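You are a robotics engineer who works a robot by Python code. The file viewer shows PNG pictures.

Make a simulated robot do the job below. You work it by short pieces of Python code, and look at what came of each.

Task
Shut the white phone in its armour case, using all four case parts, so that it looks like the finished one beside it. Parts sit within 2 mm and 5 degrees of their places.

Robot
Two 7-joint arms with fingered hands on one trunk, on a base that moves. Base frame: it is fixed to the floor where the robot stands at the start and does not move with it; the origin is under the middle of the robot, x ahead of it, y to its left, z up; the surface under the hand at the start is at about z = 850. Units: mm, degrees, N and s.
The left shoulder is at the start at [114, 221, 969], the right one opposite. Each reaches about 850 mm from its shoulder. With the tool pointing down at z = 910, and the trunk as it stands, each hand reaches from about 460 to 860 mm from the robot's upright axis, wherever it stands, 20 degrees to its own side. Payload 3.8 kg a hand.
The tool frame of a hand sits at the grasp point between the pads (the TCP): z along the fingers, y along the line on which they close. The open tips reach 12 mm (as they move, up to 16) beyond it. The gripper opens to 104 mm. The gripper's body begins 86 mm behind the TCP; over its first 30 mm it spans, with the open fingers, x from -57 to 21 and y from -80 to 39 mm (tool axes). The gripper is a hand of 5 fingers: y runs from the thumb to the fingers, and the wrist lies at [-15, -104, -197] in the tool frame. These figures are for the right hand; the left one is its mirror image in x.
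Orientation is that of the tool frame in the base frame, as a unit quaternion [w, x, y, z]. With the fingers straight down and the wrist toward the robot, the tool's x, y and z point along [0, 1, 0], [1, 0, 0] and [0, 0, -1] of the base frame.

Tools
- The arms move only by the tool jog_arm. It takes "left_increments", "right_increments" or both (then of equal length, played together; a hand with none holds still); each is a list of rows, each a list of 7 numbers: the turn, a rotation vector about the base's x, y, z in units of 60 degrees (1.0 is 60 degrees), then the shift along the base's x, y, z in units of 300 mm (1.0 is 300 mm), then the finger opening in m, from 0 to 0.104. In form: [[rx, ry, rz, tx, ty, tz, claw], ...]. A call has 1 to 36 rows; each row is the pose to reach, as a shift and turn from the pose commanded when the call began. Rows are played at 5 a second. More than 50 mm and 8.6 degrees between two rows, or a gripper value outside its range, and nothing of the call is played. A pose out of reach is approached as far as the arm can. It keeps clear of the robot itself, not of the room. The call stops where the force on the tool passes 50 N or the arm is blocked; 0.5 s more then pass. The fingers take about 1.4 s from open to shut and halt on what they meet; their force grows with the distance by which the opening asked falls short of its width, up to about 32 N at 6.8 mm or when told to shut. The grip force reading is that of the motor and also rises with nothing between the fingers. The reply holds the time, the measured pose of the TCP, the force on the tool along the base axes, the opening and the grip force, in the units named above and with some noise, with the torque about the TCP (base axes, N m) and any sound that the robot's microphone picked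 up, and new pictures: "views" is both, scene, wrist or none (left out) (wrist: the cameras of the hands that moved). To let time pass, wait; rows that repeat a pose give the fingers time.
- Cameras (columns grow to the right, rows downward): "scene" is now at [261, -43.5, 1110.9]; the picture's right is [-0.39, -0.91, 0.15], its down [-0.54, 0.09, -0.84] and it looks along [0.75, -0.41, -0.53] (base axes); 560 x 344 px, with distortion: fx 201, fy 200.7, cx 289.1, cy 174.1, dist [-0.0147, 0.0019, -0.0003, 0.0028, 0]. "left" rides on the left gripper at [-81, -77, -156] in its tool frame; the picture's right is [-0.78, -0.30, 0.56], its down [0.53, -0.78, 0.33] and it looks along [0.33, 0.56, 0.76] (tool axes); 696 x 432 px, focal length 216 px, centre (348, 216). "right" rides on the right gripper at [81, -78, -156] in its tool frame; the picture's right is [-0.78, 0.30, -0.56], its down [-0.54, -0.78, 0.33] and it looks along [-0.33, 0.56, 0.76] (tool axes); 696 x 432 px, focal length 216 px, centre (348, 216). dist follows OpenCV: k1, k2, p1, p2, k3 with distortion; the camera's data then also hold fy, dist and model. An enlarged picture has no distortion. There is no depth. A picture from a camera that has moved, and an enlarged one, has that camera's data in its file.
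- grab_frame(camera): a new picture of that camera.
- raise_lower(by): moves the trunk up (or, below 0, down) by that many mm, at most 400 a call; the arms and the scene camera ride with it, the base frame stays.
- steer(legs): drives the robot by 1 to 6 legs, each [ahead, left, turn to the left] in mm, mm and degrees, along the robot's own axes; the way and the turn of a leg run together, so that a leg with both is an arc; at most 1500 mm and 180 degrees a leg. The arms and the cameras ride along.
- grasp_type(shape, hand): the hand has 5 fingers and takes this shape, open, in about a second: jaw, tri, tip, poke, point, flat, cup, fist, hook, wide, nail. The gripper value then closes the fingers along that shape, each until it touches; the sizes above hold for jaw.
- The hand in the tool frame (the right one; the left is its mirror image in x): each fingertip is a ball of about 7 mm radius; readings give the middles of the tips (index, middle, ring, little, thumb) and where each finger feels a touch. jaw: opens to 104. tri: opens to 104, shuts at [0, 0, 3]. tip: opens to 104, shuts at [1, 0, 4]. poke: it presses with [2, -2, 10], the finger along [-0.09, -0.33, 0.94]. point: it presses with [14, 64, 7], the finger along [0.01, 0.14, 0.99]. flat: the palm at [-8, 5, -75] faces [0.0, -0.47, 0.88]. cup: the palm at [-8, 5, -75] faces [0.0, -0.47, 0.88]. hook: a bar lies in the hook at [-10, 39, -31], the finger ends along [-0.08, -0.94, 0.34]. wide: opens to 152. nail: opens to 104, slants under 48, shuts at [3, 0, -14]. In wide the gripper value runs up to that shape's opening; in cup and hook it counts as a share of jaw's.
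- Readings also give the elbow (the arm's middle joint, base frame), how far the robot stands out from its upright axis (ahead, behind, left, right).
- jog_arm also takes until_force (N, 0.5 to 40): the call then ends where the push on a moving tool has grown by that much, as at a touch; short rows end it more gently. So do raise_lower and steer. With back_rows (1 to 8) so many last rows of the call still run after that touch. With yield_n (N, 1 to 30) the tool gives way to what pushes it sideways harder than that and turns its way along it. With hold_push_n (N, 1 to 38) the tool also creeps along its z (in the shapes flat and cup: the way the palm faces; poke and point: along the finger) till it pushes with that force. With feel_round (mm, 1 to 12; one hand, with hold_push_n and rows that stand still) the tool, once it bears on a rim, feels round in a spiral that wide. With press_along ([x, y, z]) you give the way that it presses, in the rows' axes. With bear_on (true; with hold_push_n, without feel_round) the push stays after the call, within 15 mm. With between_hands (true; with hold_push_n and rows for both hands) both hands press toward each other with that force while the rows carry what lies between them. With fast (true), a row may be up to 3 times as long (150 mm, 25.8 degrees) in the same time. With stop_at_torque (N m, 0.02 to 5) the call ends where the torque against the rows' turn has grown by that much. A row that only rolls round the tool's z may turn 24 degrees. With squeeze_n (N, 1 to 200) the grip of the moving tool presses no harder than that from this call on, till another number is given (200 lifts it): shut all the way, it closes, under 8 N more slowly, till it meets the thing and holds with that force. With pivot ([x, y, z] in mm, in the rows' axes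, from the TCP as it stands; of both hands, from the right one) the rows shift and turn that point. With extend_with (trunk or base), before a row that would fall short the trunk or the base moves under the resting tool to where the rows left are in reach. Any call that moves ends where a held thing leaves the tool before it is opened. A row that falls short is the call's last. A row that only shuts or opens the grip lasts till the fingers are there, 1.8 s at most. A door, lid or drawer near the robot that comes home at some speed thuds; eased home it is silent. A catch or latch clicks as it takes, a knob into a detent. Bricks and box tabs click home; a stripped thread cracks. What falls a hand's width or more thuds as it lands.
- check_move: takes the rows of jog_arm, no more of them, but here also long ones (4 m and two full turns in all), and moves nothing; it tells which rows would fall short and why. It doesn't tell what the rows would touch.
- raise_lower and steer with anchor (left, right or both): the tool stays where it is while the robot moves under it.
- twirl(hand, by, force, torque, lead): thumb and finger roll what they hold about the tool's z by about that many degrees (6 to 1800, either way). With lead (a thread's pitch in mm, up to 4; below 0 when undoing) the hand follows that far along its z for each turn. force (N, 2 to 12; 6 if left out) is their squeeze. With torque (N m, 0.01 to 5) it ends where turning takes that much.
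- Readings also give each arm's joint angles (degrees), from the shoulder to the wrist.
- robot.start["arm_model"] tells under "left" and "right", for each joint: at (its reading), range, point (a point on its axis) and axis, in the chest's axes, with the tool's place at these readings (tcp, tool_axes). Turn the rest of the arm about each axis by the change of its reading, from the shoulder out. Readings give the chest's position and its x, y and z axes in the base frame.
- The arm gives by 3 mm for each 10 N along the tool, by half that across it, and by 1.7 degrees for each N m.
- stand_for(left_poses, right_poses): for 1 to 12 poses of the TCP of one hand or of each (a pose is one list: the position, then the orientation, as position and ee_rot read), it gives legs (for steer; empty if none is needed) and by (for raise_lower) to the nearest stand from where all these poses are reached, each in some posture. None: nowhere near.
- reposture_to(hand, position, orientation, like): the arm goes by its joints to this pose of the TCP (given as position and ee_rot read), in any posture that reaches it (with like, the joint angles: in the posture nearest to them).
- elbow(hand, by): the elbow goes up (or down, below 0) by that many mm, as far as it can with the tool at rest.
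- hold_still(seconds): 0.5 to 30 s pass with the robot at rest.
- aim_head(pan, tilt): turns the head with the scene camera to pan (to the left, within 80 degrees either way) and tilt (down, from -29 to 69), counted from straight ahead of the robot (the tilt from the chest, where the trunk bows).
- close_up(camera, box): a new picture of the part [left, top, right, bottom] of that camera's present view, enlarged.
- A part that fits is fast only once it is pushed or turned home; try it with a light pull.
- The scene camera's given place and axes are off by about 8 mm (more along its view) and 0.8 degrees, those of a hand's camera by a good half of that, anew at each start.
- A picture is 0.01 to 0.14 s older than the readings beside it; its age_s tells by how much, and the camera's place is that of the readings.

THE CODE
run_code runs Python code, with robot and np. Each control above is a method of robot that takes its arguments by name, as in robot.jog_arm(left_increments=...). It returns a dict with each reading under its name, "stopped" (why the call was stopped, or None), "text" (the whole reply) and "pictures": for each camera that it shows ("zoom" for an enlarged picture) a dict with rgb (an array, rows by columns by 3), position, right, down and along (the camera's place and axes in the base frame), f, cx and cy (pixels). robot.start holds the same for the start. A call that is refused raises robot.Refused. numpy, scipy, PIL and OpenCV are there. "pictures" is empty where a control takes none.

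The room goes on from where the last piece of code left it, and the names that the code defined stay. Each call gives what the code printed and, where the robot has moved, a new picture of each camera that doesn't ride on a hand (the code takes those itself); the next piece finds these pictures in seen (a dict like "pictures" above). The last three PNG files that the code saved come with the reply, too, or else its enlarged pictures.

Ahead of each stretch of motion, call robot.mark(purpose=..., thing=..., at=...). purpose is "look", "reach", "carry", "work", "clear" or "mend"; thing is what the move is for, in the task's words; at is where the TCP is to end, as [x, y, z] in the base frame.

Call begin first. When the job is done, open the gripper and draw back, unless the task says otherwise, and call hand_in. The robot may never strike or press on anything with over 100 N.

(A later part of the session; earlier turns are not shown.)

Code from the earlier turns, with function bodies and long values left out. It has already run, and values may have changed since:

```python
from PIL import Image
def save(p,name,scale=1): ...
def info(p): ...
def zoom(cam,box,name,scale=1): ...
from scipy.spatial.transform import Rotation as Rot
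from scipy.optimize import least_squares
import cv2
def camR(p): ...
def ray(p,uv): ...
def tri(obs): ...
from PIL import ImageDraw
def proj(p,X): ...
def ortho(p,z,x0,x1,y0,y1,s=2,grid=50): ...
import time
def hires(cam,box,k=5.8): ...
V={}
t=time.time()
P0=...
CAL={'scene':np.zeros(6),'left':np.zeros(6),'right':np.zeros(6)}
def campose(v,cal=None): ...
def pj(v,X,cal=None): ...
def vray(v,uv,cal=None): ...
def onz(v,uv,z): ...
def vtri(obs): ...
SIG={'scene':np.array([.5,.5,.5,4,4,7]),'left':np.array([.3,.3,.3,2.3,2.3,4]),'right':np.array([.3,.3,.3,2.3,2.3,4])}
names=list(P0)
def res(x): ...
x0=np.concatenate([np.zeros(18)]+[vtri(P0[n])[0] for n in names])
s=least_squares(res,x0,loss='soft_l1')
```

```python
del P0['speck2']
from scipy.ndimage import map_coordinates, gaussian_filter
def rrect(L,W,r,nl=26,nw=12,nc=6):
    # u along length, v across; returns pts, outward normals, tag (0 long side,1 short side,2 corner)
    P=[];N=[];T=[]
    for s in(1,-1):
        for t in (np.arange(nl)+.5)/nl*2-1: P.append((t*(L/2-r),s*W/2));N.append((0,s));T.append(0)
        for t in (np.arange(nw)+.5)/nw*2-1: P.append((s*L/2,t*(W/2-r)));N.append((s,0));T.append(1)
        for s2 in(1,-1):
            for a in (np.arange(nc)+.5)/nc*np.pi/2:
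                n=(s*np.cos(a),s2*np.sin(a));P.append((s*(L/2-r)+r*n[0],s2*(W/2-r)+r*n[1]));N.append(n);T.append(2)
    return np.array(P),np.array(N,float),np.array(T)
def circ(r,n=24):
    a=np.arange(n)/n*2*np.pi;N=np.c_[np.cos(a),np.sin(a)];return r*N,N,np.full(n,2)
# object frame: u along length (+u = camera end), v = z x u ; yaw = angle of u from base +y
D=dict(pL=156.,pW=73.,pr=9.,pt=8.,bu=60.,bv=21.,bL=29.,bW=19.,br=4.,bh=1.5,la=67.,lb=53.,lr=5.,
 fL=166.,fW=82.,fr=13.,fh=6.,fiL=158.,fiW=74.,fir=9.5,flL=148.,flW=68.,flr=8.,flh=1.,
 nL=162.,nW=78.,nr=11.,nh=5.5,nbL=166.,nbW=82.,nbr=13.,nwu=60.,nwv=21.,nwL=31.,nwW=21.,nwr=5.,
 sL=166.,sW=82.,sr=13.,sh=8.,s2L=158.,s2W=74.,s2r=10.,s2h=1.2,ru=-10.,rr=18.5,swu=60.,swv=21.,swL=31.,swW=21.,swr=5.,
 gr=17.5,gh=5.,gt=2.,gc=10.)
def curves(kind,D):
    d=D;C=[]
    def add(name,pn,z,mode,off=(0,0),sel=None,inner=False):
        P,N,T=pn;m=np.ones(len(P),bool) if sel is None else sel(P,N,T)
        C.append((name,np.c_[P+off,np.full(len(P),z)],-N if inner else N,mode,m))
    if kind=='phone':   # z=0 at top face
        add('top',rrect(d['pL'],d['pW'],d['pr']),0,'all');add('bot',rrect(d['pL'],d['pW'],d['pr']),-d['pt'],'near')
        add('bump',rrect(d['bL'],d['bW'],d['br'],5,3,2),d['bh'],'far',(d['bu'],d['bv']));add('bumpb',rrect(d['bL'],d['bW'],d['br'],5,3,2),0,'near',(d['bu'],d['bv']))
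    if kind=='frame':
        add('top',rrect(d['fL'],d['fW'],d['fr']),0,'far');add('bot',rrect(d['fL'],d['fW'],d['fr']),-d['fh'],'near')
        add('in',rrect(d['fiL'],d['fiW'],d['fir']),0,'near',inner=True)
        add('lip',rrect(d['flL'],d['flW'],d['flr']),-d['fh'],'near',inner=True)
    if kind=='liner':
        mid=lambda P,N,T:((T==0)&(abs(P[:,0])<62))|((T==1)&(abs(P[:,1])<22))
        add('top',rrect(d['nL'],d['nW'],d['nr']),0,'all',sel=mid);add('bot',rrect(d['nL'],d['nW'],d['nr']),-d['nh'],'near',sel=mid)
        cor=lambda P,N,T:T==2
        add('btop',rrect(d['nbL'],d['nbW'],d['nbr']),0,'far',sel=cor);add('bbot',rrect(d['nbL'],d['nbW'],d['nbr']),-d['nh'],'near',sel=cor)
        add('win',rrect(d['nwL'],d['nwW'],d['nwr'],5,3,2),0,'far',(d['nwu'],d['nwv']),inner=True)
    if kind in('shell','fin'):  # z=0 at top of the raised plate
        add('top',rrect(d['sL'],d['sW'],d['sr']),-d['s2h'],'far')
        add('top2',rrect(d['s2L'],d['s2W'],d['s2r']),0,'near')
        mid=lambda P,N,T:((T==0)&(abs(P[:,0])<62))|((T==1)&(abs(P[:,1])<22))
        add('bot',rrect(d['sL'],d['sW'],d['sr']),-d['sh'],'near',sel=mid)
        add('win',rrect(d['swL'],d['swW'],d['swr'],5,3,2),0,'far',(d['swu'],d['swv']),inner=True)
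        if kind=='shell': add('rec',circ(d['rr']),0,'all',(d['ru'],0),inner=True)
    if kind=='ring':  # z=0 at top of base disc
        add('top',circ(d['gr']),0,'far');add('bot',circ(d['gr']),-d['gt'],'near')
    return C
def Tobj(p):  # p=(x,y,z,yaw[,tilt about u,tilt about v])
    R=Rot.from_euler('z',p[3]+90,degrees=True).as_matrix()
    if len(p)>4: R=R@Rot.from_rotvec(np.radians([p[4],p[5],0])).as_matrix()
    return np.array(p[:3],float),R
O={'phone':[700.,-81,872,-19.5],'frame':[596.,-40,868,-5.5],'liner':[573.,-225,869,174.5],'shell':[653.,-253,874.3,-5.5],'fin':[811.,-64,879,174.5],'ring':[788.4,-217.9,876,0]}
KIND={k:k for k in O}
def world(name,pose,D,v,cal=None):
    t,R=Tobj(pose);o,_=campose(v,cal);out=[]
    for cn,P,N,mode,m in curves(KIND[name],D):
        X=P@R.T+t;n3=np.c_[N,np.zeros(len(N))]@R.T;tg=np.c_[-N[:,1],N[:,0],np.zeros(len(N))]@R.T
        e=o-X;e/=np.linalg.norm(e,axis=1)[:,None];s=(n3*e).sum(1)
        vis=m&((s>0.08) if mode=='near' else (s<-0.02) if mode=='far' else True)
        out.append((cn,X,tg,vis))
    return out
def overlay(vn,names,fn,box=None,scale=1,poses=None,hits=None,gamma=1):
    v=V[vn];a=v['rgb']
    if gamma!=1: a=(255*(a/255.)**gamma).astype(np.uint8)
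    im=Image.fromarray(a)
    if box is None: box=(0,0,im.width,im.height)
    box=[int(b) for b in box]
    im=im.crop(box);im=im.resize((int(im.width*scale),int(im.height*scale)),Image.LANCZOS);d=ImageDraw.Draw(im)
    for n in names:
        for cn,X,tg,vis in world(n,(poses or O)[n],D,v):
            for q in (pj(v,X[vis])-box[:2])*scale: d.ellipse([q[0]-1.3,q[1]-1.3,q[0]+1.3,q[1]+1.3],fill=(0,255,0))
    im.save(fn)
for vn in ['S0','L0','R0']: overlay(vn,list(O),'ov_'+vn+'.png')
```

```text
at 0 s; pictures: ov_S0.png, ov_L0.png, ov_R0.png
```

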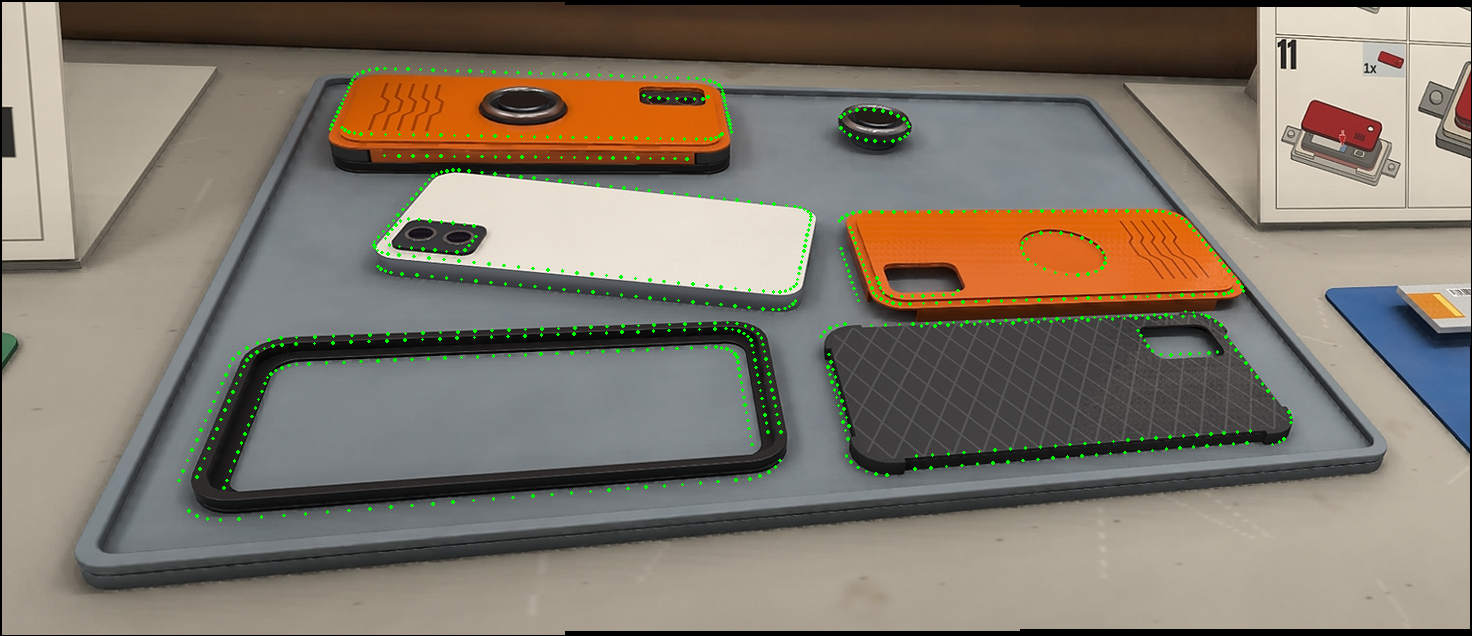

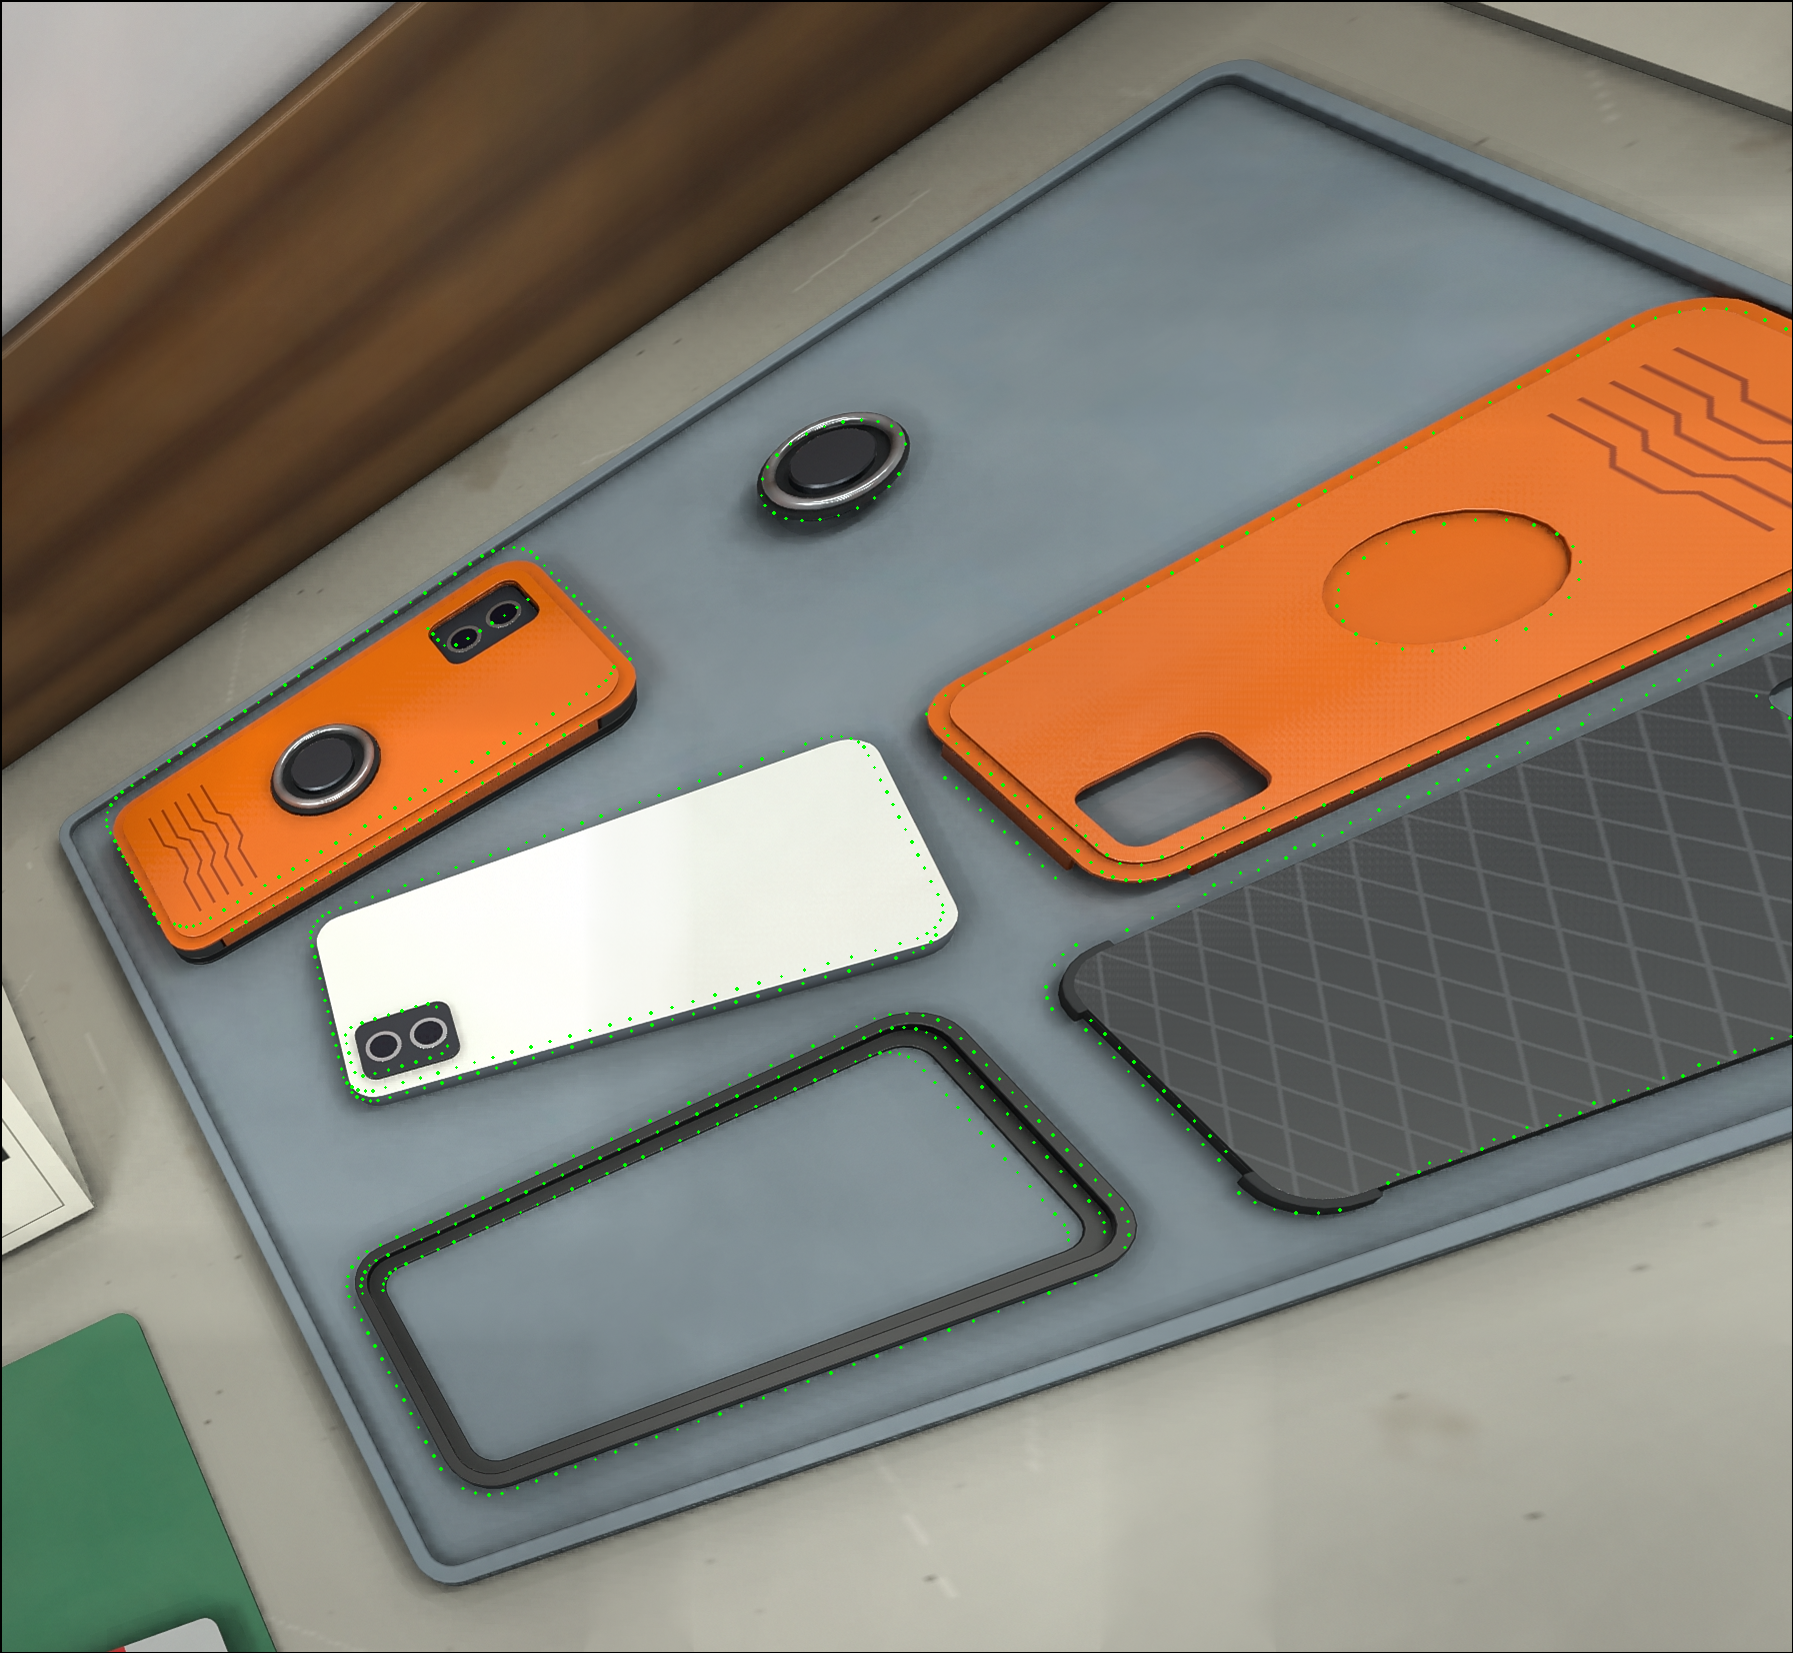

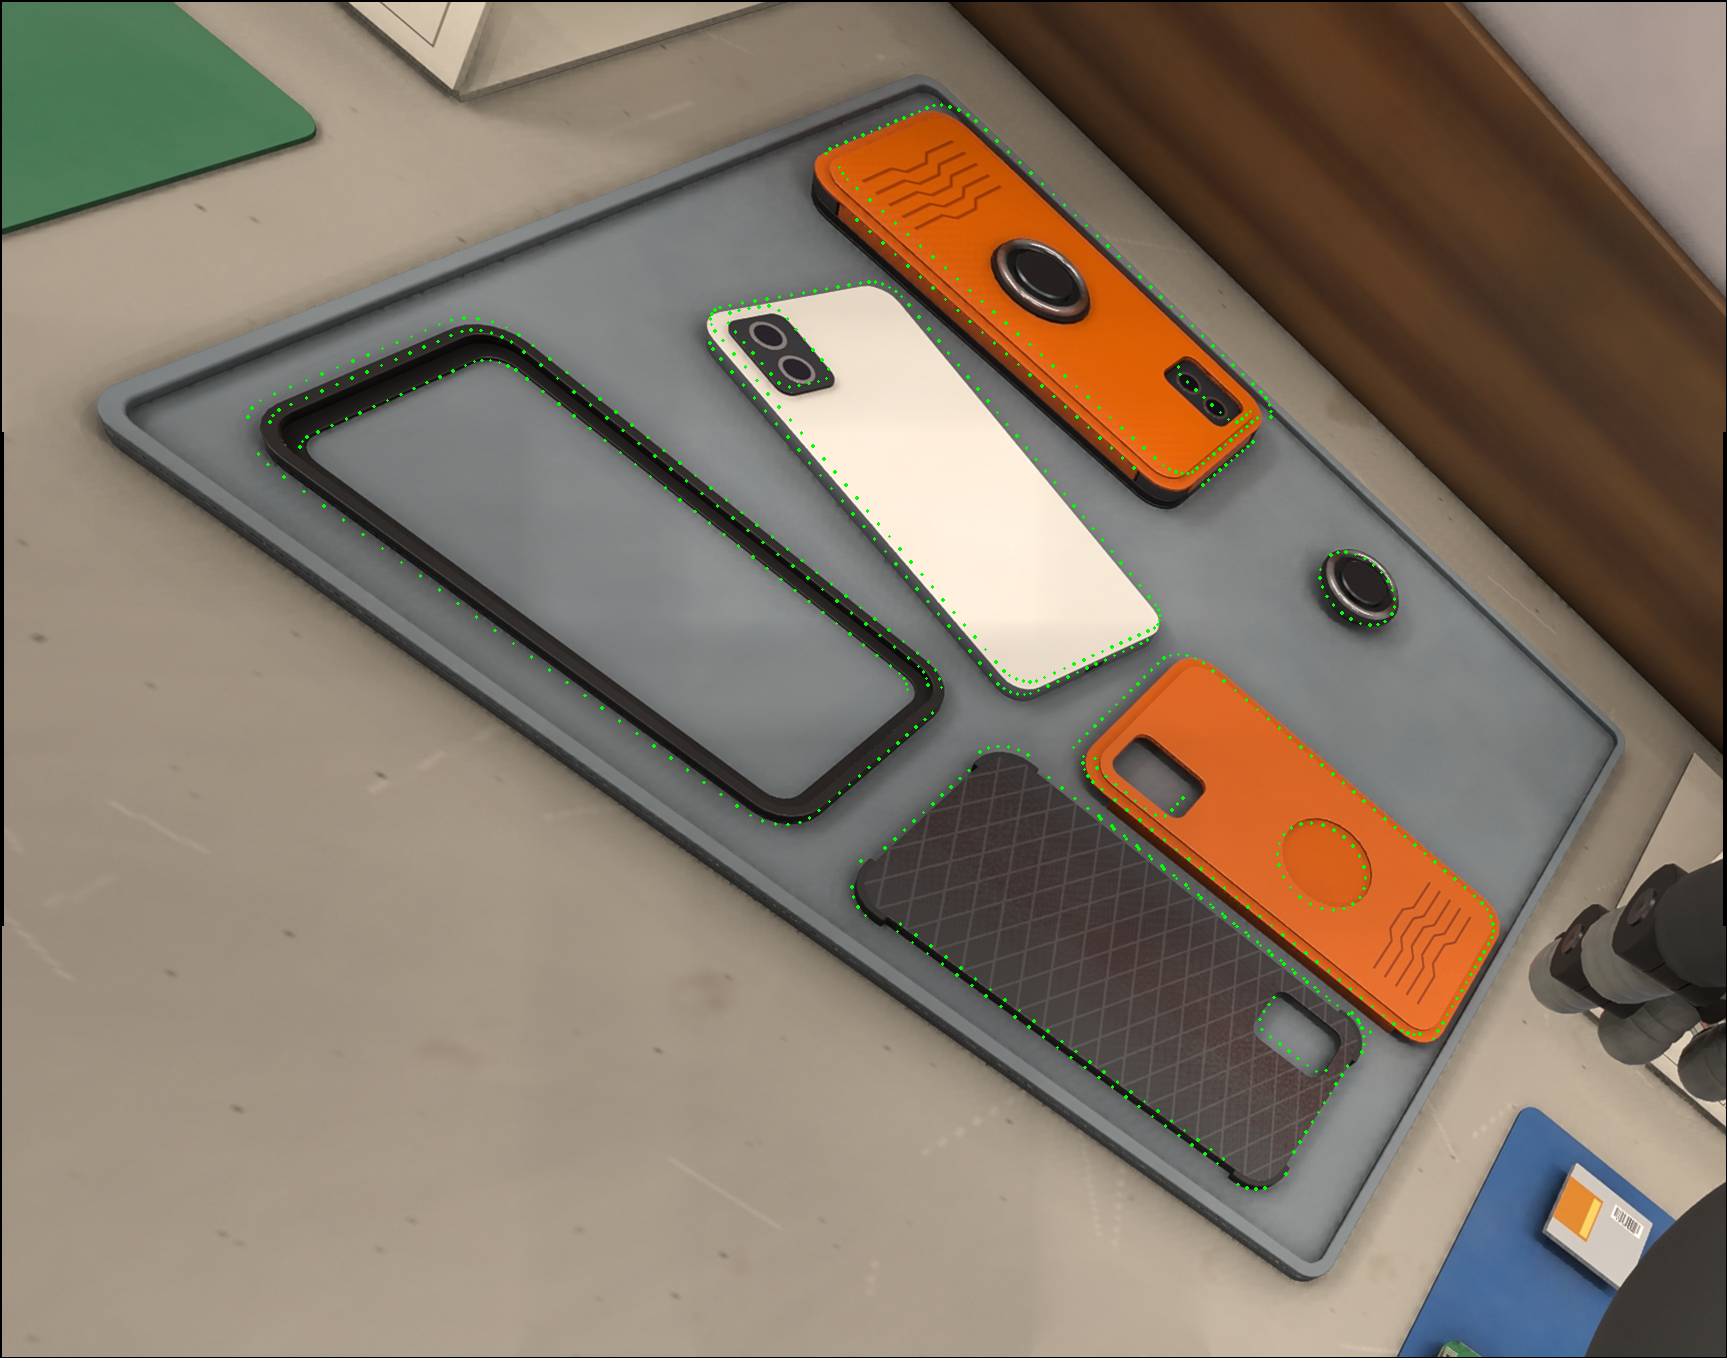

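```python
def feats(v):
    if 'F' not in v:
        a=np.asarray(v['rgb']).astype(np.float32);s=a.sum(2)
        v['F']={'lum':gaussian_filter(np.log(s/3+25),0.8),'org':gaussian_filter((a[...,0]-a[...,2])/(s+40)*1.5,0.8)}
    return v['F']
def curves(kind,D):
    d=D;C=[]
    def add(name,pn,z,mode,ft,pol,off=(0,0),sel=None,inner=False):
        P,N,T=pn;m=np.ones(len(P),bool) if sel is None else sel(P,N,T)
        C.append(((name,ft,pol),np.c_[P+off,np.full(len(P),z)],-N if inner else N,mode,m))
    if kind=='phone':
        add('top',rrect(d['pL'],d['pW'],d['pr']),0,'all','lum',-1);add('bot',rrect(d['pL'],d['pW'],d['pr']),-d['pt'],'near','lum',1)
        add('bump',rrect(d['bL'],d['bW'],d['br'],5,3,2),d['bh'],'far','lum',1,(d['bu'],d['bv']));add('bumpb',rrect(d['bL'],d['bW'],d['br'],5,3,2),0,'near','lum',1,(d['bu'],d['bv']))
    if kind=='frame':
        add('top',rrect(d['fL'],d['fW'],d['fr']),0,'far','lum',1);add('bot',rrect(d['fL'],d['fW'],d['fr']),-d['fh'],'near','lum',1)
        add('in',rrect(d['fiL'],d['fiW'],d['fir']),0,'near','lum',-1,inner=True)
        add('lip',rrect(d['flL'],d['flW'],d['flr']),-d['fh'],'near','lum',1,inner=True)
    if kind=='liner':
        mid=lambda P,N,T:((T==0)&(abs(P[:,0])<60))|((T==1)&(abs(P[:,1])<20))
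        add('top',rrect(d['nL'],d['nW'],d['nr']),0,'far','lum',1,sel=mid);add('topn',rrect(d['nL'],d['nW'],d['nr']),0,'near','lum',-1,sel=mid);add('bot',rrect(d['nL'],d['nW'],d['nr']),-d['nh'],'near','lum',1,sel=mid)
        cor=lambda P,N,T:T==2
        add('btop',rrect(d['nbL'],d['nbW'],d['nbr']),0,'far','lum',1,sel=cor);add('bbot',rrect(d['nbL'],d['nbW'],d['nbr']),-d['nh'],'near','lum',1,sel=cor)
        add('win',rrect(d['nwL'],d['nwW'],d['nwr'],5,3,2),0,'far','lum',1,(d['nwu'],d['nwv']),inner=True)
    if kind in('shell','fin'):
        add('top',rrect(d['sL'],d['sW'],d['sr']),-d['s2h'],'far','org',-1)
        add('top2',rrect(d['s2L'],d['s2W'],d['s2r']),0,'near','lum',-1)
        mid=lambda P,N,T:((T==0)&(abs(P[:,0])<60))|((T==1)&(abs(P[:,1])<20))
        add('bot',rrect(d['sL'],d['sW'],d['sr']),-d['sh'],'near','org',-1,sel=mid)
        add('cor',rrect(d['sL'],d['sW'],d['sr']),-d['s2h']-d['spt'],'near','org',-1,sel=lambda P,N,T:T==2)
        add('win',rrect(d['swL'],d['swW'],d['swr'],5,3,2),0,'far','org',-1,(d['swu'],d['swv']),inner=True)
        if kind=='shell': add('rec',circ(d['rr']),0,'near','lum',-1,(d['ru'],0),inner=True)
    if kind=='ring':
        add('bot',circ(d['gr']),-d['gt'],'near','lum',1)
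    return C
D['spt']=1.2
def search(vn,name,R,pose=None,thr=0.025,maskf=None):
    v=V[vn];F=feats(v);out=[];H,W=v['rgb'].shape[:2]
    for (cn,ft,pol),X,tg,vis in world(name,O[name] if pose is None else pose,D,v):
        idx=np.where(vis)[0]
        if not len(idx): out.append((idx,np.zeros((0,2)),np.zeros((0,2))));continue
        q=pj(v,X[idx]);t=pj(v,X[idx]+tg[idx]*.5)-q;t/=np.linalg.norm(t,axis=1)[:,None]
        n=np.c_[-t[:,1],t[:,0]]
        tt,Rr=Tobj(O[name] if pose is None else pose);no=np.cross(tg[idx],Rr[:,2])
        n*=np.sign(((pj(v,X[idx]+no*.5)-q)*n).sum(1))[:,None]
        s=np.arange(-R-1,R+1.01,.25);k=np.arange(-2,3)
        G=q[:,None,None,:]+s[None,:,None,None]*n[:,None,None,:]+k[None,None,:,None]*t[:,None,None,:]-.5
        pr=map_coordinates(F[ft],[G[...,1],G[...,0]],order=1,mode='nearest').mean(2)
        g=pol*(pr[:,8:]-pr[:,:-8])/2;sm=s[4:-4]
        j=np.argmax(g*np.exp(-.5*(sm/(R*.8))**2),1)
        for _ in range(6):
            ar=np.arange(len(j));jp=np.minimum(j+1,len(sm)-1);jm=np.maximum(j-1,0)
            j=np.where(g[ar,jp]>g[ar,j],jp,np.where(g[ar,jm]>g[ar,j],jm,j))
        ok=(g[np.arange(len(j)),j]>thr)&(j>0)&(j<len(sm)-1)&(q[:,0]>R+5)&(q[:,1]>R+5)&(q[:,0]<W-R-5)&(q[:,1]<H-R-5)
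        if 'mask' in v:
            ok&=v['mask'][np.clip(q[:,1].astype(int),0,H-1),np.clip(q[:,0].astype(int),0,W-1)]
        out.append((idx[ok],(q+sm[j][:,None]*n)[ok],n[ok]))
    return out
def fit(pairs,dims=(),cams=(),Rs=(14,8,5,3),free=None,points=None,verbose=True,prior=None):
    names=sorted({n for _,n in pairs});free=free or {}
    fr={n:list(free.get(n,range(len(O[n])))) for n in names}
    D0=dict(D)
    for R in Rs:
        obs={p:search(p[0],p[1],R) for p in pairs}
        def unpack(x):
            i=0;o={}
            for n in names:
                p=np.array(O[n],float);p[fr[n]]=x[i:i+len(fr[n])];i+=len(fr[n]);o[n]=p
            d=dict(D);d.update(zip(dims,x[i:i+len(dims)]));i+=len(dims)
            c=dict(CAL)
            for k in cams: c[k]=x[i:i+6];i+=6
            return o,d,c
        def res(x,split=False):
            o,d,c=unpack(x);r=[];sp={}
            for (vn,n),ob in obs.items():
                t,Rr=Tobj(o[n]);rr=[]
                for cv,(idx,q,nn) in zip(curves(KIND[n],d),ob):
                    if len(idx): rr.append(((pj(V[vn],cv[1][idx]@Rr.T+t,c)-q)*nn).sum(1))
                if rr: sp[(vn,n)]=np.concatenate(rr);r+=rr
            if split: return sp
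            for k in cams: r.append(c[k]/SIG[k]*.7)
            r.append(np.array([(d[k]-D0[k])*.1 for k in dims]))
            for n in names: r.append((o[n]-np.array(O[n]))*.02)
            if prior: r.append(prior(o,d,c))
            return np.concatenate(r)
        x0=np.concatenate([np.array(O[n],float)[fr[n]] for n in names]+[[D[k] for k in dims]]+[CAL[k] for k in cams])
        s=least_squares(res,x0,loss='soft_l1' if R>6 else 'cauchy',f_scale=1.0 if R>3 else .7,max_nfev=25)
        sp=res(s.x,True);o,d,c=unpack(s.x)
        for n in names:O[n]=o[n]
        D.update(d);CAL.update(c)
    if verbose:
        for n in names: print(n,np.round(O[n],2),{vn:(len(r),round(float(np.median(abs(r))),2)) for (vn,m),r in sp.items() if m==n})
        if dims: print({k:round(float(D[k]),2) for k in dims})
        for k in cams: print(k,CAL[k].round(2))
O['phone']=np.array([698.,-83,872,-19.5]);O['frame']=np.array([596.,-42,868,-5.5]);O['fin']=np.array([805.,-64,879,174.5]);O['shell']=np.array([655.,-254,874.3,-5.5])
D.update(fL=164,fW=79,fiW=72,sL=164,sW=79,s2W=71,nL=159,nW=75,nbL=163,nbW=79,pL=154,pW=71,bu=57)
VS=['S0','L0','R0']
t=time.time()
fit([(v,'phone') for v in VS],['pL','pW','pr','pt','bu','bv','bL','bW','br','bh'])
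fit([(v,'frame') for v in VS],['fL','fW','fr','fh','fiL','fiW','fir','flL','flW','flr'])
fit([(v,'liner') for v in VS],['nL','nW','nh','nbL','nbW','nbr','nwu','nwv','nwL','nwW'])
fit([(v,n) for v in VS for n in('shell','fin')],['sL','sW','sr','sh','s2L','s2W','s2r','s2h','ru','rr','swu','swv','swL','swW'])
print(time.time()-t)
```

```text
phone [696.76 -81.96 872.25 -19.32] {'S0': (160, 0.25), 'L0': (155, 0.25), 'R0': (171, 0.25)}
{'pL': 156.69, 'pW': 72.73, 'pr': 9.08, 'pt': 7.73, 'bu': 58.82, 'bv': 19.5, 'bL': 29.17, 'bW': 21.27, 'br': 4.64, 'bh': 1.39}
frame [595.54 -42.18 868.8   -5.62] {'S0': (224, 0.46), 'L0': (198, 0.29), 'R0': (200, 0.26)}
{'fL': 164.58, 'fW': 80.72, 'fr': 12.85, 'fh': 4.9, 'fiL': 157.58, 'fiW': 73.47, 'fir': 9.43, 'flL': 148.89, 'flW': 65.95, 'flr': 7.17}
liner [ 571.14 -225.28  869.87  174.65] {'S0': (121, 0.27), 'L0': (70, 0.87), 'R0': (116, 0.51)}
{'nL': 161.06, 'nW': 76.93, 'nh': 5.38, 'nbL': 164.28, 'nbW': 80.21, 'nbr': 12.19, 'nwu': 57.69, 'nwv': 18.94, 'nwL': 28.16, 'nwW': 21.69}
fin [805.15 -62.81 878.48 174.45] {'S0': (140, 0.28), 'L0': (141, 0.23), 'R0': (149, 0.43)}
shell [ 656.7  -256.44  873.23   -5.61] {'S0': (160, 0.36), 'L0': (134, 0.48), 'R0': (154, 0.43)}
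{'sL': 164.71, 'sW': 80.28, 'sr': 12.62, 'sh': 8.18, 's2L': 156.23, 's2W': 71.97, 's2r': 10.11, 's2h': 1.08, 'ru': -7.77, 'rr': 19.18, 'swu': 59.11, 'swv': 19.97, 'swL': 30.57, 'swW': 21.8}
39.90235900878906
at 0 s; pictures: none, as the robot has not moved
```

```python
t=time.time()
ALLD=['pL','pW','pr','pt','fL','fW','fr','fh','fiL','fiW','flL','flW','nL','nW','nh','nbL','nbW','sL','sW','sr','sh','s2L','s2W','s2h','ru','rr']
fit([(v,n) for v in VS for n in('phone','frame','liner','shell','fin')],ALLD,cams=['scene','left','right'],Rs=(5,3))
print(time.time()-t)
overlay('S0',list(O),'ov1.png',(170,60,840,540),2.4,gamma=.7)
overlay('S0',list(O),'ov2.png',(800,80,1400,500),2.6,gamma=.7)
```

```text
fin [805.06 -61.2  877.28 174.35] {'S0': (140, 0.24), 'L0': (141, 0.24), 'R0': (149, 0.38)}
frame [594.53 -40.53 868.93  -5.62] {'S0': (224, 0.22), 'L0': (203, 0.04), 'R0': (200, 0.21)}
liner [ 570.41 -223.91  869.22  174.4 ] {'S0': (121, 0.24), 'L0': (70, 0.17), 'R0': (116, 0.24)}
phone [695.96 -80.41 871.81 -19.34] {'S0': (160, 0.22), 'L0': (155, 0.02), 'R0': (171, 0.21)}
shell [ 656.51 -255.36  871.89   -5.65] {'S0': (160, 0.23), 'L0': (136, 0.23), 'R0': (154, 0.2)}
{'pL': 156.77, 'pW': 72.56, 'pr': 9.09, 'pt': 7.78, 'fL': 164.95, 'fW': 80.58, 'fr': 12.97, 'fh': 4.8, 'fiL': 158.01, 'fiW': 73.35, 'flL': 149.2, 'flW': 65.73, 'nL': 160.99, 'nW': 76.8, 'nh': 5.16, 'nbL': 164.42, 'nbW': 80.05, 'sL': 165.15, 'sW': 80.42, 'sr': 12.92, 'sh': 8.05, 's2L': 156.7, 's2W': 72.17, 's2h': 1.26, 'ru': -7.67, 'rr': 19.13}
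scene [-5.500e-01 -1.050e+00  1.000e-02 -2.280e+00 -3.080e+00  1.074e+01]
left [-0.26 -0.15  0.14  1.16 -0.05 -0.03]
right [-0.05  0.07 -0.04 -0.39  0.16 -5.3 ]
75.54044151306152
at 0 s; pictures: ov1.png, ov2.png
```

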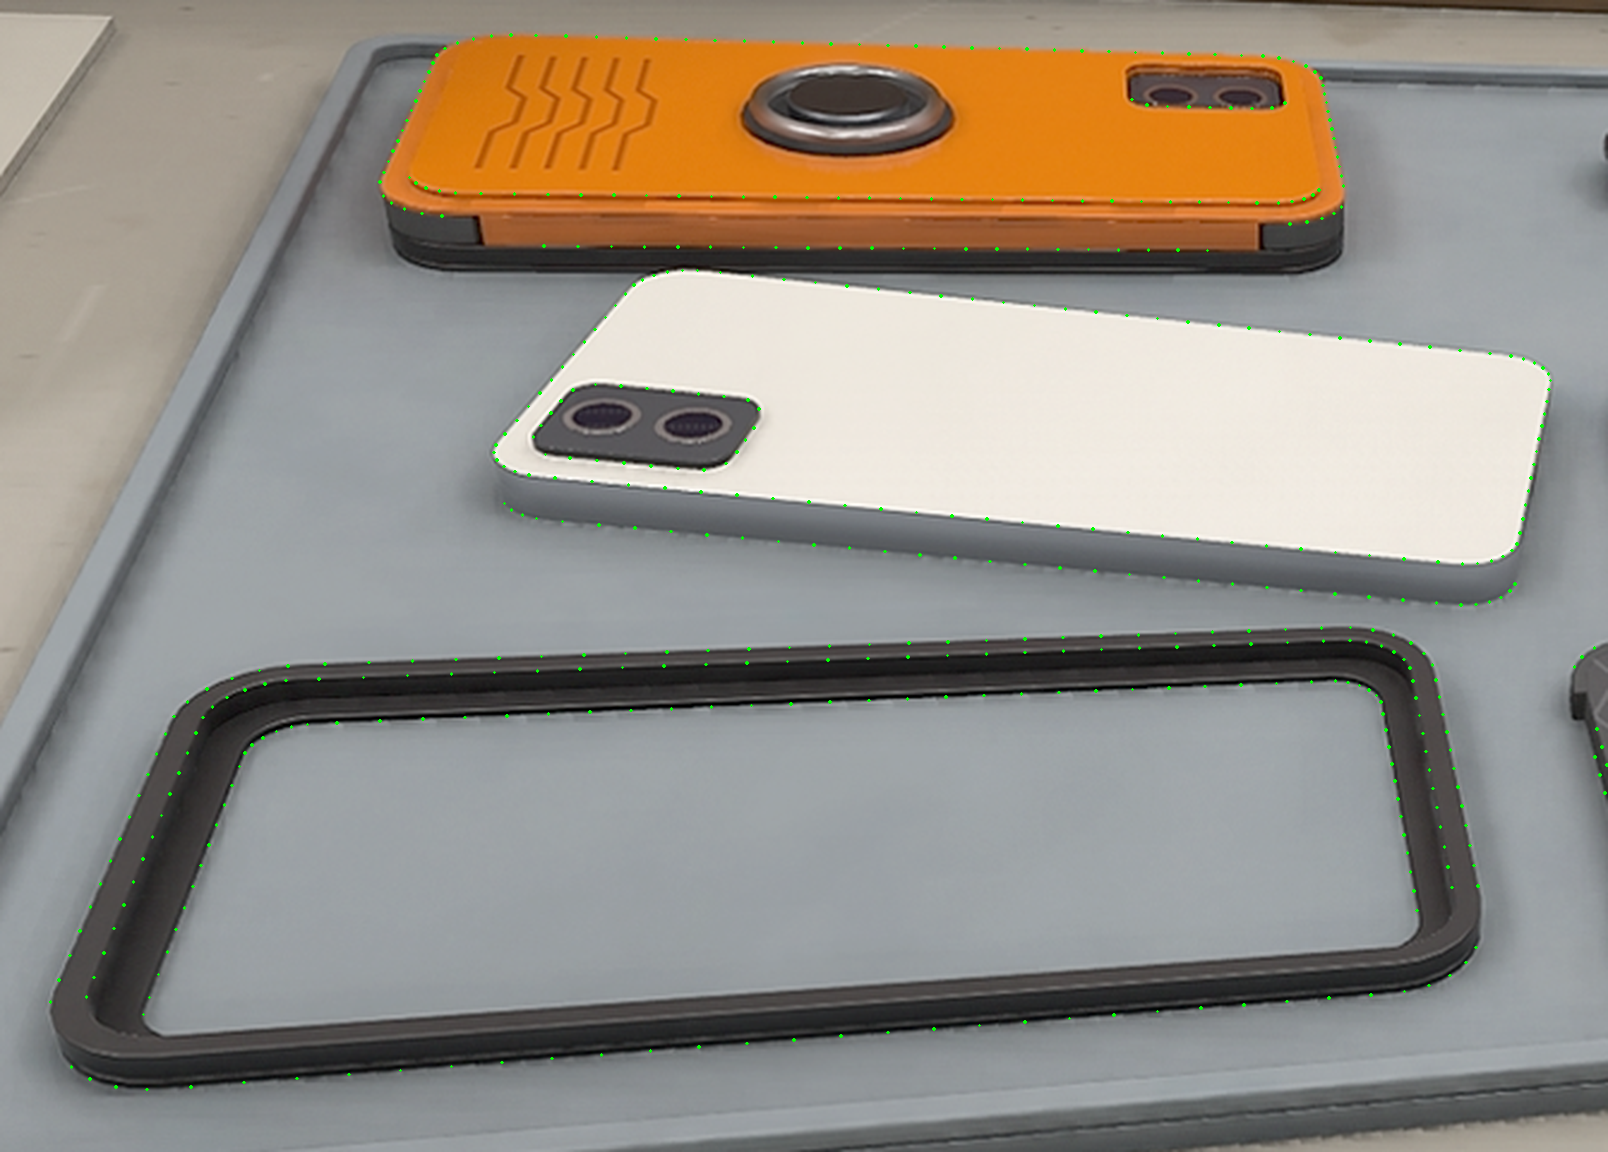

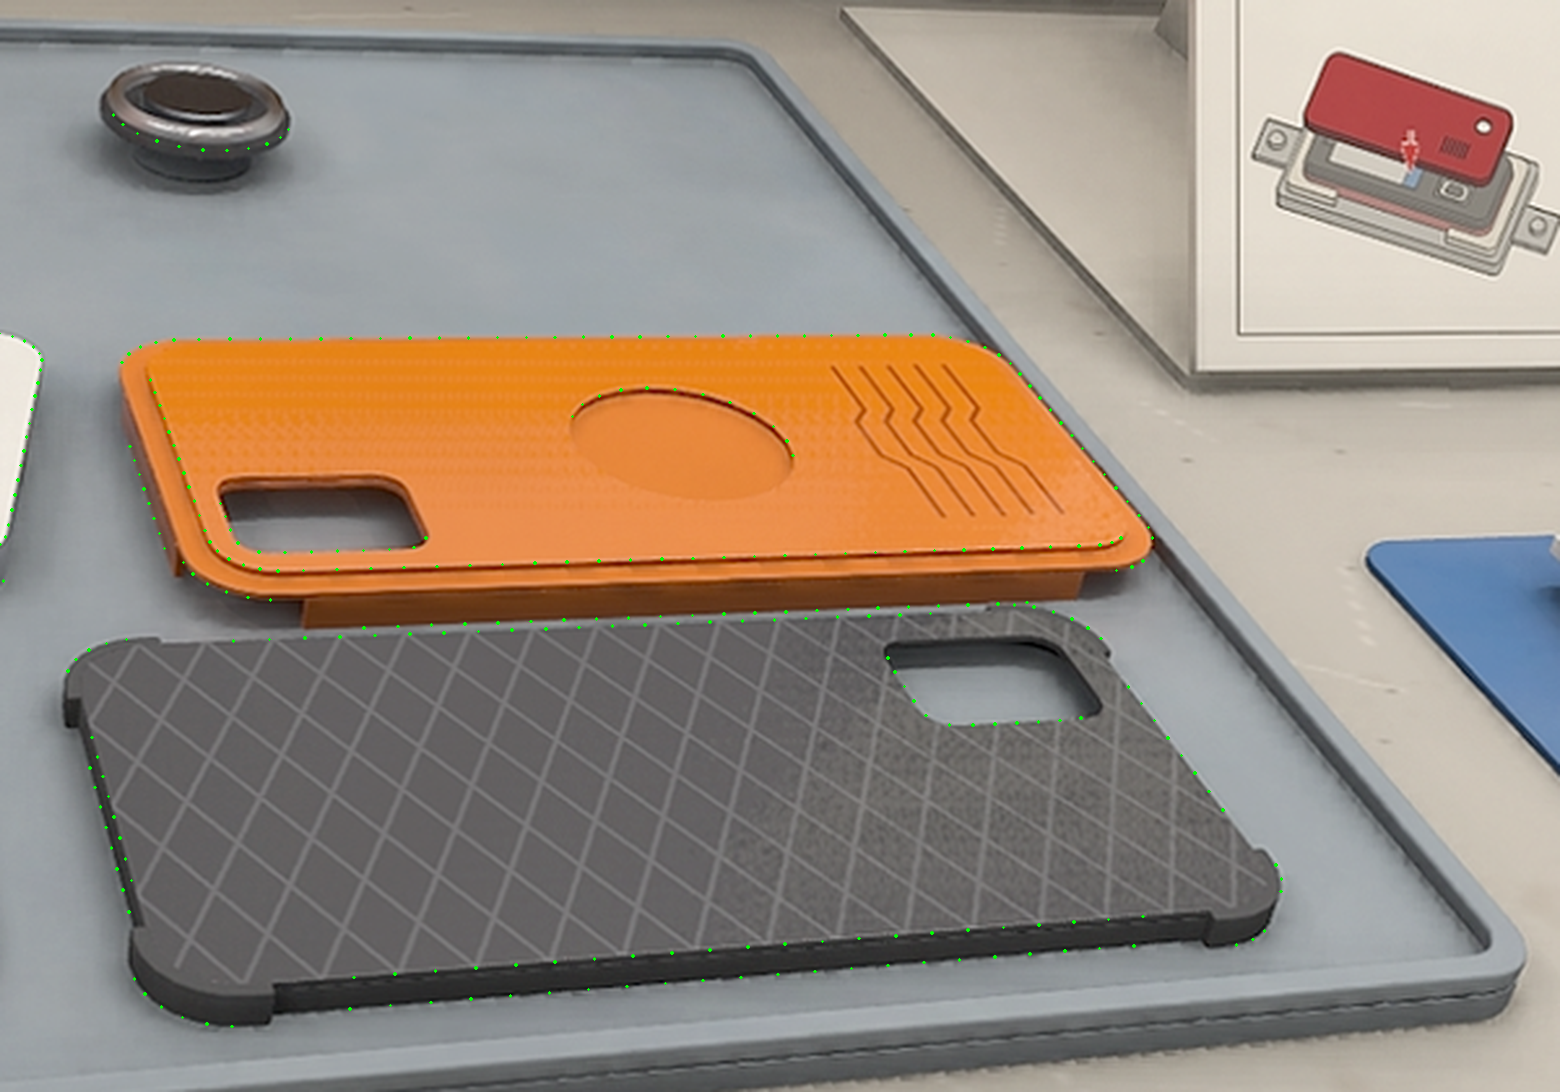

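```python
def Rtool(yaw,tx=0,ty=0):
    R0=np.array([[0,1,0],[1,0,0],[0,0,-1.]]).T
    return Rot.from_euler('z',yaw,degrees=True).as_matrix()@R0@Rot.from_rotvec(np.radians([tx,ty,0])).as_matrix()
def quat(R):
    q=Rot.from_matrix(R).as_quat();return [float(q[3]),float(q[0]),float(q[1]),float(q[2])]
def Rq(q): return Rot.from_quat([q[1],q[2],q[3],q[0]]).as_matrix()
def pose7(p,yaw): return [float(a) for a in p]+quat(Rtool(yaw))
for label,kw in [
 ('R all natural',dict(right_poses=[pose7((696,-80,875),-19),pose7((594,-40,880),-5.6),pose7((570,-224,875),-5.6),pose7((657,-255,875),-5.6),pose7((788,-218,880),0)])),
 ('R place reversed',dict(right_poses=[pose7((570,-224,875),-5.6),pose7((594,-40,880),174.4)])),
 ('R pick reversed',dict(right_poses=[pose7((570,-224,875),174.4),pose7((594,-40,880),-5.6)])),
 ('L pick reversed',dict(left_poses=[pose7((570,-224,875),174.4),pose7((594,-40,880),-5.6)])),
 ('L place reversed',dict(left_poses=[pose7((570,-224,875),-5.6),pose7((594,-40,880),174.4)])),
 ('R 84, L -96',dict(right_poses=[pose7((570,-224,875),-5.6),pose7((594,-40,885),84.4)],left_poses=[pose7((594,-40,885),-95.6),pose7((594,-40,880),-5.6)])),
 ]:
    try: print(label,robot.stand_for(**kw)['text'])
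    except robot.Refused as e: print(label,'refused',e)
```

```text
R all natural legs: [[75.0, 0.0, 0.0]]
by: 0.0
R place reversed legs: [[75.0, 75.0, 0.0], [0.0, 0.0, 15.0]]
by: 0.0
R pick reversed legs: [[75.0, 0.0, 0.0]]
by: 0.0
L pick reversed legs: [[75.0, -225.0, 0.0], [0.0, 0.0, -15.0]]
by: 0.0
L place reversed legs: [[75.0, -75.0, 0.0], [0.0, 0.0, -15.0]]
by: 0.0
R 84, L -96 legs: [[75.0, 0.0, 0.0]]
by: 0.0
at 0 s; pictures: scene
```

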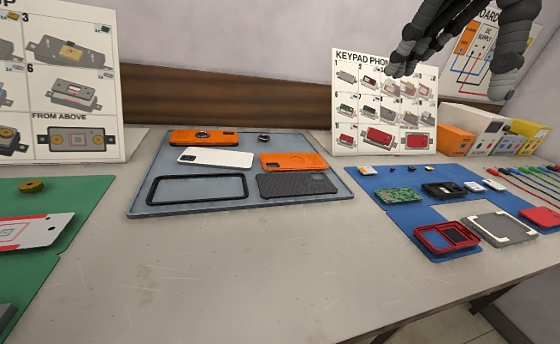

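```python
AM=robot.start['arm_model'];st=robot.start
def fk(side,q,chest):
    m=AM[side];p=np.array(m['tcp'],float);R=np.array(m['tool_axes'],float).T;pts=np.array(m['point'],float).copy()
    for i in range(6,-1,-1):
        a=np.array(m['axis'][i],float);a/=np.linalg.norm(a);Ri=Rot.from_rotvec(a*np.radians(q[i]-m['at'][i])).as_matrix();c=np.array(m['point'][i],float)
        p=c+Ri@(p-c);R=Ri@R;pts[i+1:]=c+(pts[i+1:]-c)@Ri.T
    cp,cR=chest;return cp+cR@p,cR@R,cp+pts@cR.T
CH0=(np.array(st['chest position']),np.array(st['chest axes']).T)
p,R,pts=fk('right',st['right_joint angles'],CH0);print(p,st['right_position'],pts.round())
def ik(side,p,R,chest,q0,wm=0.5):
    rg=np.array(AM[side]['range']);mid=rg.mean(1);half=(rg[:,1]-rg[:,0])/2
    def res(q):
        pp,RR,_=fk(side,q,chest);return np.r_[pp-p,np.degrees(Rot.from_matrix(RR@R.T).as_rotvec())*3,wm*((q-mid)/half)**4,(q-q0)*.001]
    s=least_squares(res,np.clip(q0,rg[:,0]+.01,rg[:,1]-.01),bounds=(rg[:,0],rg[:,1]),max_nfev=60)
    return s.x,np.linalg.norm(s.fun[:6]),np.minimum(s.x-rg[:,0],rg[:,1]-s.x).min()
t=time.time()
for dx,dy in [(0,0),(75,0),(110,0),(110,40)]:
    ch=(CH0[0]+[dx,dy,0],CH0[1]);print('base',dx,dy)
    q=np.array(st['right_joint angles'],float)
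    for yaw in [-5.6,45,90,135,174.4]:
        q,e,m=ik('right',np.array([570,-224,875.]),Rtool(yaw),ch,q);print('  ',yaw,q.round(),round(e,1),round(m),fk('right',q,ch)[2][3].round())
    q=np.array(st['right_joint angles'],float)
    for yaw in [-5.6,-45,-90,-135,-185.6]:
        q,e,m=ik('right',np.array([570,-224,875.]),Rtool(yaw),ch,q);print('  ',yaw,q.round(),round(e,1),round(m),fk('right',q,ch)[2][3].round())
print(time.time()-t)
```

```text
[ 426.73433905 -284.2151558  1098.57567927] [427.0, -285.5, 1098.2] [[ 115. -152.  969.]
 [ 115. -221.  969.]
 [ 105. -298. 1008.]
 [ 102. -471. 1121.]
 [ 175. -430. 1191.]
 [ 322. -299. 1296.]
 [ 355. -299. 1252.]]
base 0 0
   -5.6 [ -4. 128.  35. 119.  87. -57.  65.] 0.0 19 [ 220. -441. 1131.]
   45 [-15. 117.  44. 108. 119. -51. -13.] 0.0 30 [ 221. -472. 1076.]
   90 [-39. 123.  67.  86. 139. -77. -66.] 0.0 24 [ 280. -450. 1048.]
   135 [ -46.  140.   70.   65.  143. -105. -107.] 0.0 7 [ 342. -388. 1051.]
   174.4 [ -42.  147.   64.   66.  136. -115. -141.] 14.2 0 [ 353. -357. 1070.]
   -5.6 [ -4. 128.  35. 119.  87. -57.  65.] 0.0 19 [ 220. -441. 1131.]
   -45 [-23. 134.  55. 114.  82. -88. 104.] 0.0 13 [ 280. -414. 1115.]
   -90 [ -32.  147.   60.   95.   96. -110.  139.] 0.0 0 [ 331. -358. 1111.]
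   -135 [ -36.  147.   61.   81.  114. -115.  172.] 25.0 0 [ 341. -358. 1095.]
   -185.6 [ -24.  147.   28.   72.  157. -102.  172.] 104.9 0 [ 313. -368. 1127.]
base 75 0
   -5.6 [  5. 115.  34. 135.  83. -67.  69.] 0.0 9 [ 252. -479. 1093.]
   45 [ -4. 102.  40. 124. 110. -59.  -4.] 0.0 20 [ 244. -502. 1031.]
   90 [-28. 111.  60. 106. 136. -74. -60.] 0.0 28 [ 297. -484. 1040.]
   135 [ -36.  127.   64.   90.  145.  -98. -100.] 0.0 17 [ 362. -439. 1061.]
   174.4 [ -35.  139.   60.   85.  141. -112. -134.] 0.0 3 [ 396. -393. 1086.]
   -5.6 [  5. 115.  34. 135.  83. -67.  69.] 0.0 9 [ 252. -479. 1093.]
   -45 [-10. 129.  49. 130.  87. -89. 111.] 0.0 14 [ 311. -433. 1131.]
   -90 [ -19.  143.   53.  113.  105. -106.  148.] 0.0 4 [ 365. -379. 1143.]
   -135 [ -22.  147.   46.   95.  127. -110.  172.] 21.5 0 [ 380. -362. 1142.]
   -185.6 [ -9. 147.  14.  90. 164. -96. 172.] 99.1 0 [ 341. -373. 1168.]
base 110 0
   -5.6 [ 16. 111.  26. 142.  84. -70.  70.] 0.0 2 [ 262. -488. 1084.]
   45 [ 13.  95.  28. 131. 107. -64.  -1.] 0.0 13 [ 256. -510. 1002.]
   90 [-18. 106.  51. 114. 136. -74. -58.] 0.0 28 [ 303. -495. 1036.]
   135 [-32. 121.  61.  99. 145. -96. -97.] 0.0 19 [ 372. -457. 1061.]
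   174.4 [ -30.  134.   57.   95.  143. -110. -130.] 0.0 5 [ 409. -412. 1092.]
   -5.6 [ 16. 111.  26. 142.  84. -70.  70.] 0.0 2 [ 262. -488. 1084.]
   -45 [  2. 131.  40. 136.  92. -86. 114.] 0.0 8 [ 314. -430. 1154.]
   -90 [ -14.  141.   50.  120.  108. -105.  151.] 0.0 6 [ 380. -386. 1155.]
   -135 [ -13.  147.   39.  104.  133. -106.  172.] 23.9 0 [ 387. -364. 1166.]
   -185.6 [ -3. 147.  10.  98. 164. -94. 172.] 97.6 0 [ 354. -375. 1182.]
base 110 40
   -5.6 [ 37. 107.   5. 141.  84. -70.  61.] 0.0 3 [ 230. -460. 1059.]
   45 [ 65.  97. -26. 128. 111. -65. -10.] 0.0 16 [ 230. -472. 1002.]
   90 [ 94.  79. -53. 110. 125. -88. -54.] 0.0 27 [ 305. -463.  962.]
   135 [ 127.   66.  -93.   97.  136. -106.  -94.] 0.0 9 [ 367. -434. 1008.]
   174.4 [ 146.   52. -118.   95.  137. -115. -132.] 0.0 0 [ 397. -395. 1070.]
   -5.6 [ 37. 107.   5. 141.  84. -70.  61.] 0.0 3 [ 230. -460. 1059.]
   -45 [  9. 123.  31. 138.  88. -86. 107.] 0.0 6 [ 286. -416. 1133.]
   -90 [  -7.  137.   41.  122.  106. -102.  146.] 0.0 10 [ 352. -364. 1159.]
   -135 [  -9.  147.   33.  105.  131. -105.  172.] 7.4 0 [ 376. -326. 1174.]
   -185.6 [ -3. 147.   7.  95. 162. -98. 172.] 83.2 0 [ 353. -337. 1181.]
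12.737725734710693
at 0 s; pictures: none, as the robot has not moved
```

```python
zoom('right',[0,230,330,432],'r_base',2)
zoom('scene',[380,230,560,344],'s_base',1.5)
# tray rim points, triangulated
def crop(vn,box,scale,fn,gamma=1):
    a=V[vn]['rgb'];a=(255*(a/255.)**gamma).astype(np.uint8);im=Image.fromarray(a).crop(box);im.resize((int(im.width*scale),int(im.height*scale)),Image.LANCZOS).save(fn)
def vortho(vn,z,c,yaw,hu,hv,s=6,grid=10,gamma=.8):
    # top view in a frame turned by yaw about c: up = across (away), right = -along
    v=V[vn];a=np.radians(yaw);ex=np.array([np.cos(a),np.sin(a),0]);ey=np.array([-np.sin(a),np.cos(a),0])
    xs=hv[1]-(np.arange(int((hv[1]-hv[0])*s))+.5)/s;ys=hu[1]-(np.arange(int((hu[1]-hu[0])*s))+.5)/s
    X=np.array([c[0],c[1],z])+xs[:,None,None]*ex+ys[None,:,None]*ey
    uv=(pj(v,X)-.5).astype(np.float32);im=cv2.remap(v['rgb'],uv[...,0],uv[...,1],cv2.INTER_CUBIC)
    im=Image.fromarray((255*(im/255.)**gamma).astype(np.uint8));d=ImageDraw.Draw(im,'RGBA')
    if grid:
        for x in np.arange(np.ceil(hv[0]/grid)*grid,hv[1],grid): d.line([(0,(hv[1]-x)*s),(im.width,(hv[1]-x)*s)],fill=(0,255,255,90));d.text((2,(hv[1]-x)*s),str(int(x)),fill=(255,255,0))
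        for y in np.arange(np.ceil(hu[0]/grid)*grid,hu[1],grid): d.line([((hu[1]-y)*s,0),((hu[1]-y)*s,im.height)],fill=(0,255,255,90));d.text(((hu[1]-y)*s+2,2),str(int(y)),fill=(255,255,0))
    return im
ims=[vortho(vn,867,O['liner'],-5.6,(40,100),(-70,-25),10,5) for vn in VS]
W=Image.new('RGB',(1800,450));[W.paste(i,(600*k,0)) for k,i in enumerate(ims)];W.save('rim.png')
```

```text
r_base {'position': [348.7, -203.6, 1253.9], 'right': [0.297, -0.776, 0.557], 'down': [-0.777, -0.535, -0.332], 'along': [0.556, -0.334, -0.761], 'f': 456.3, 'cx': 734.0, 'cy': -23.6, 'age_s': 0.025, 'rgb': (432, 696, 3)}
s_base {'position': [261.0, -43.5, 1110.9], 'right': [-0.39, -0.908, 0.155], 'down': [-0.54, 0.089, -0.837], 'along': [0.746, -0.409, -0.526], 'f': 588.4, 'cx': -254.7, 'cy': -164.2, 'age_s': 0.014, 'rgb': (344, 560, 3)}
at 0 s; pictures: r_base.png, s_base.png, rim.png
```

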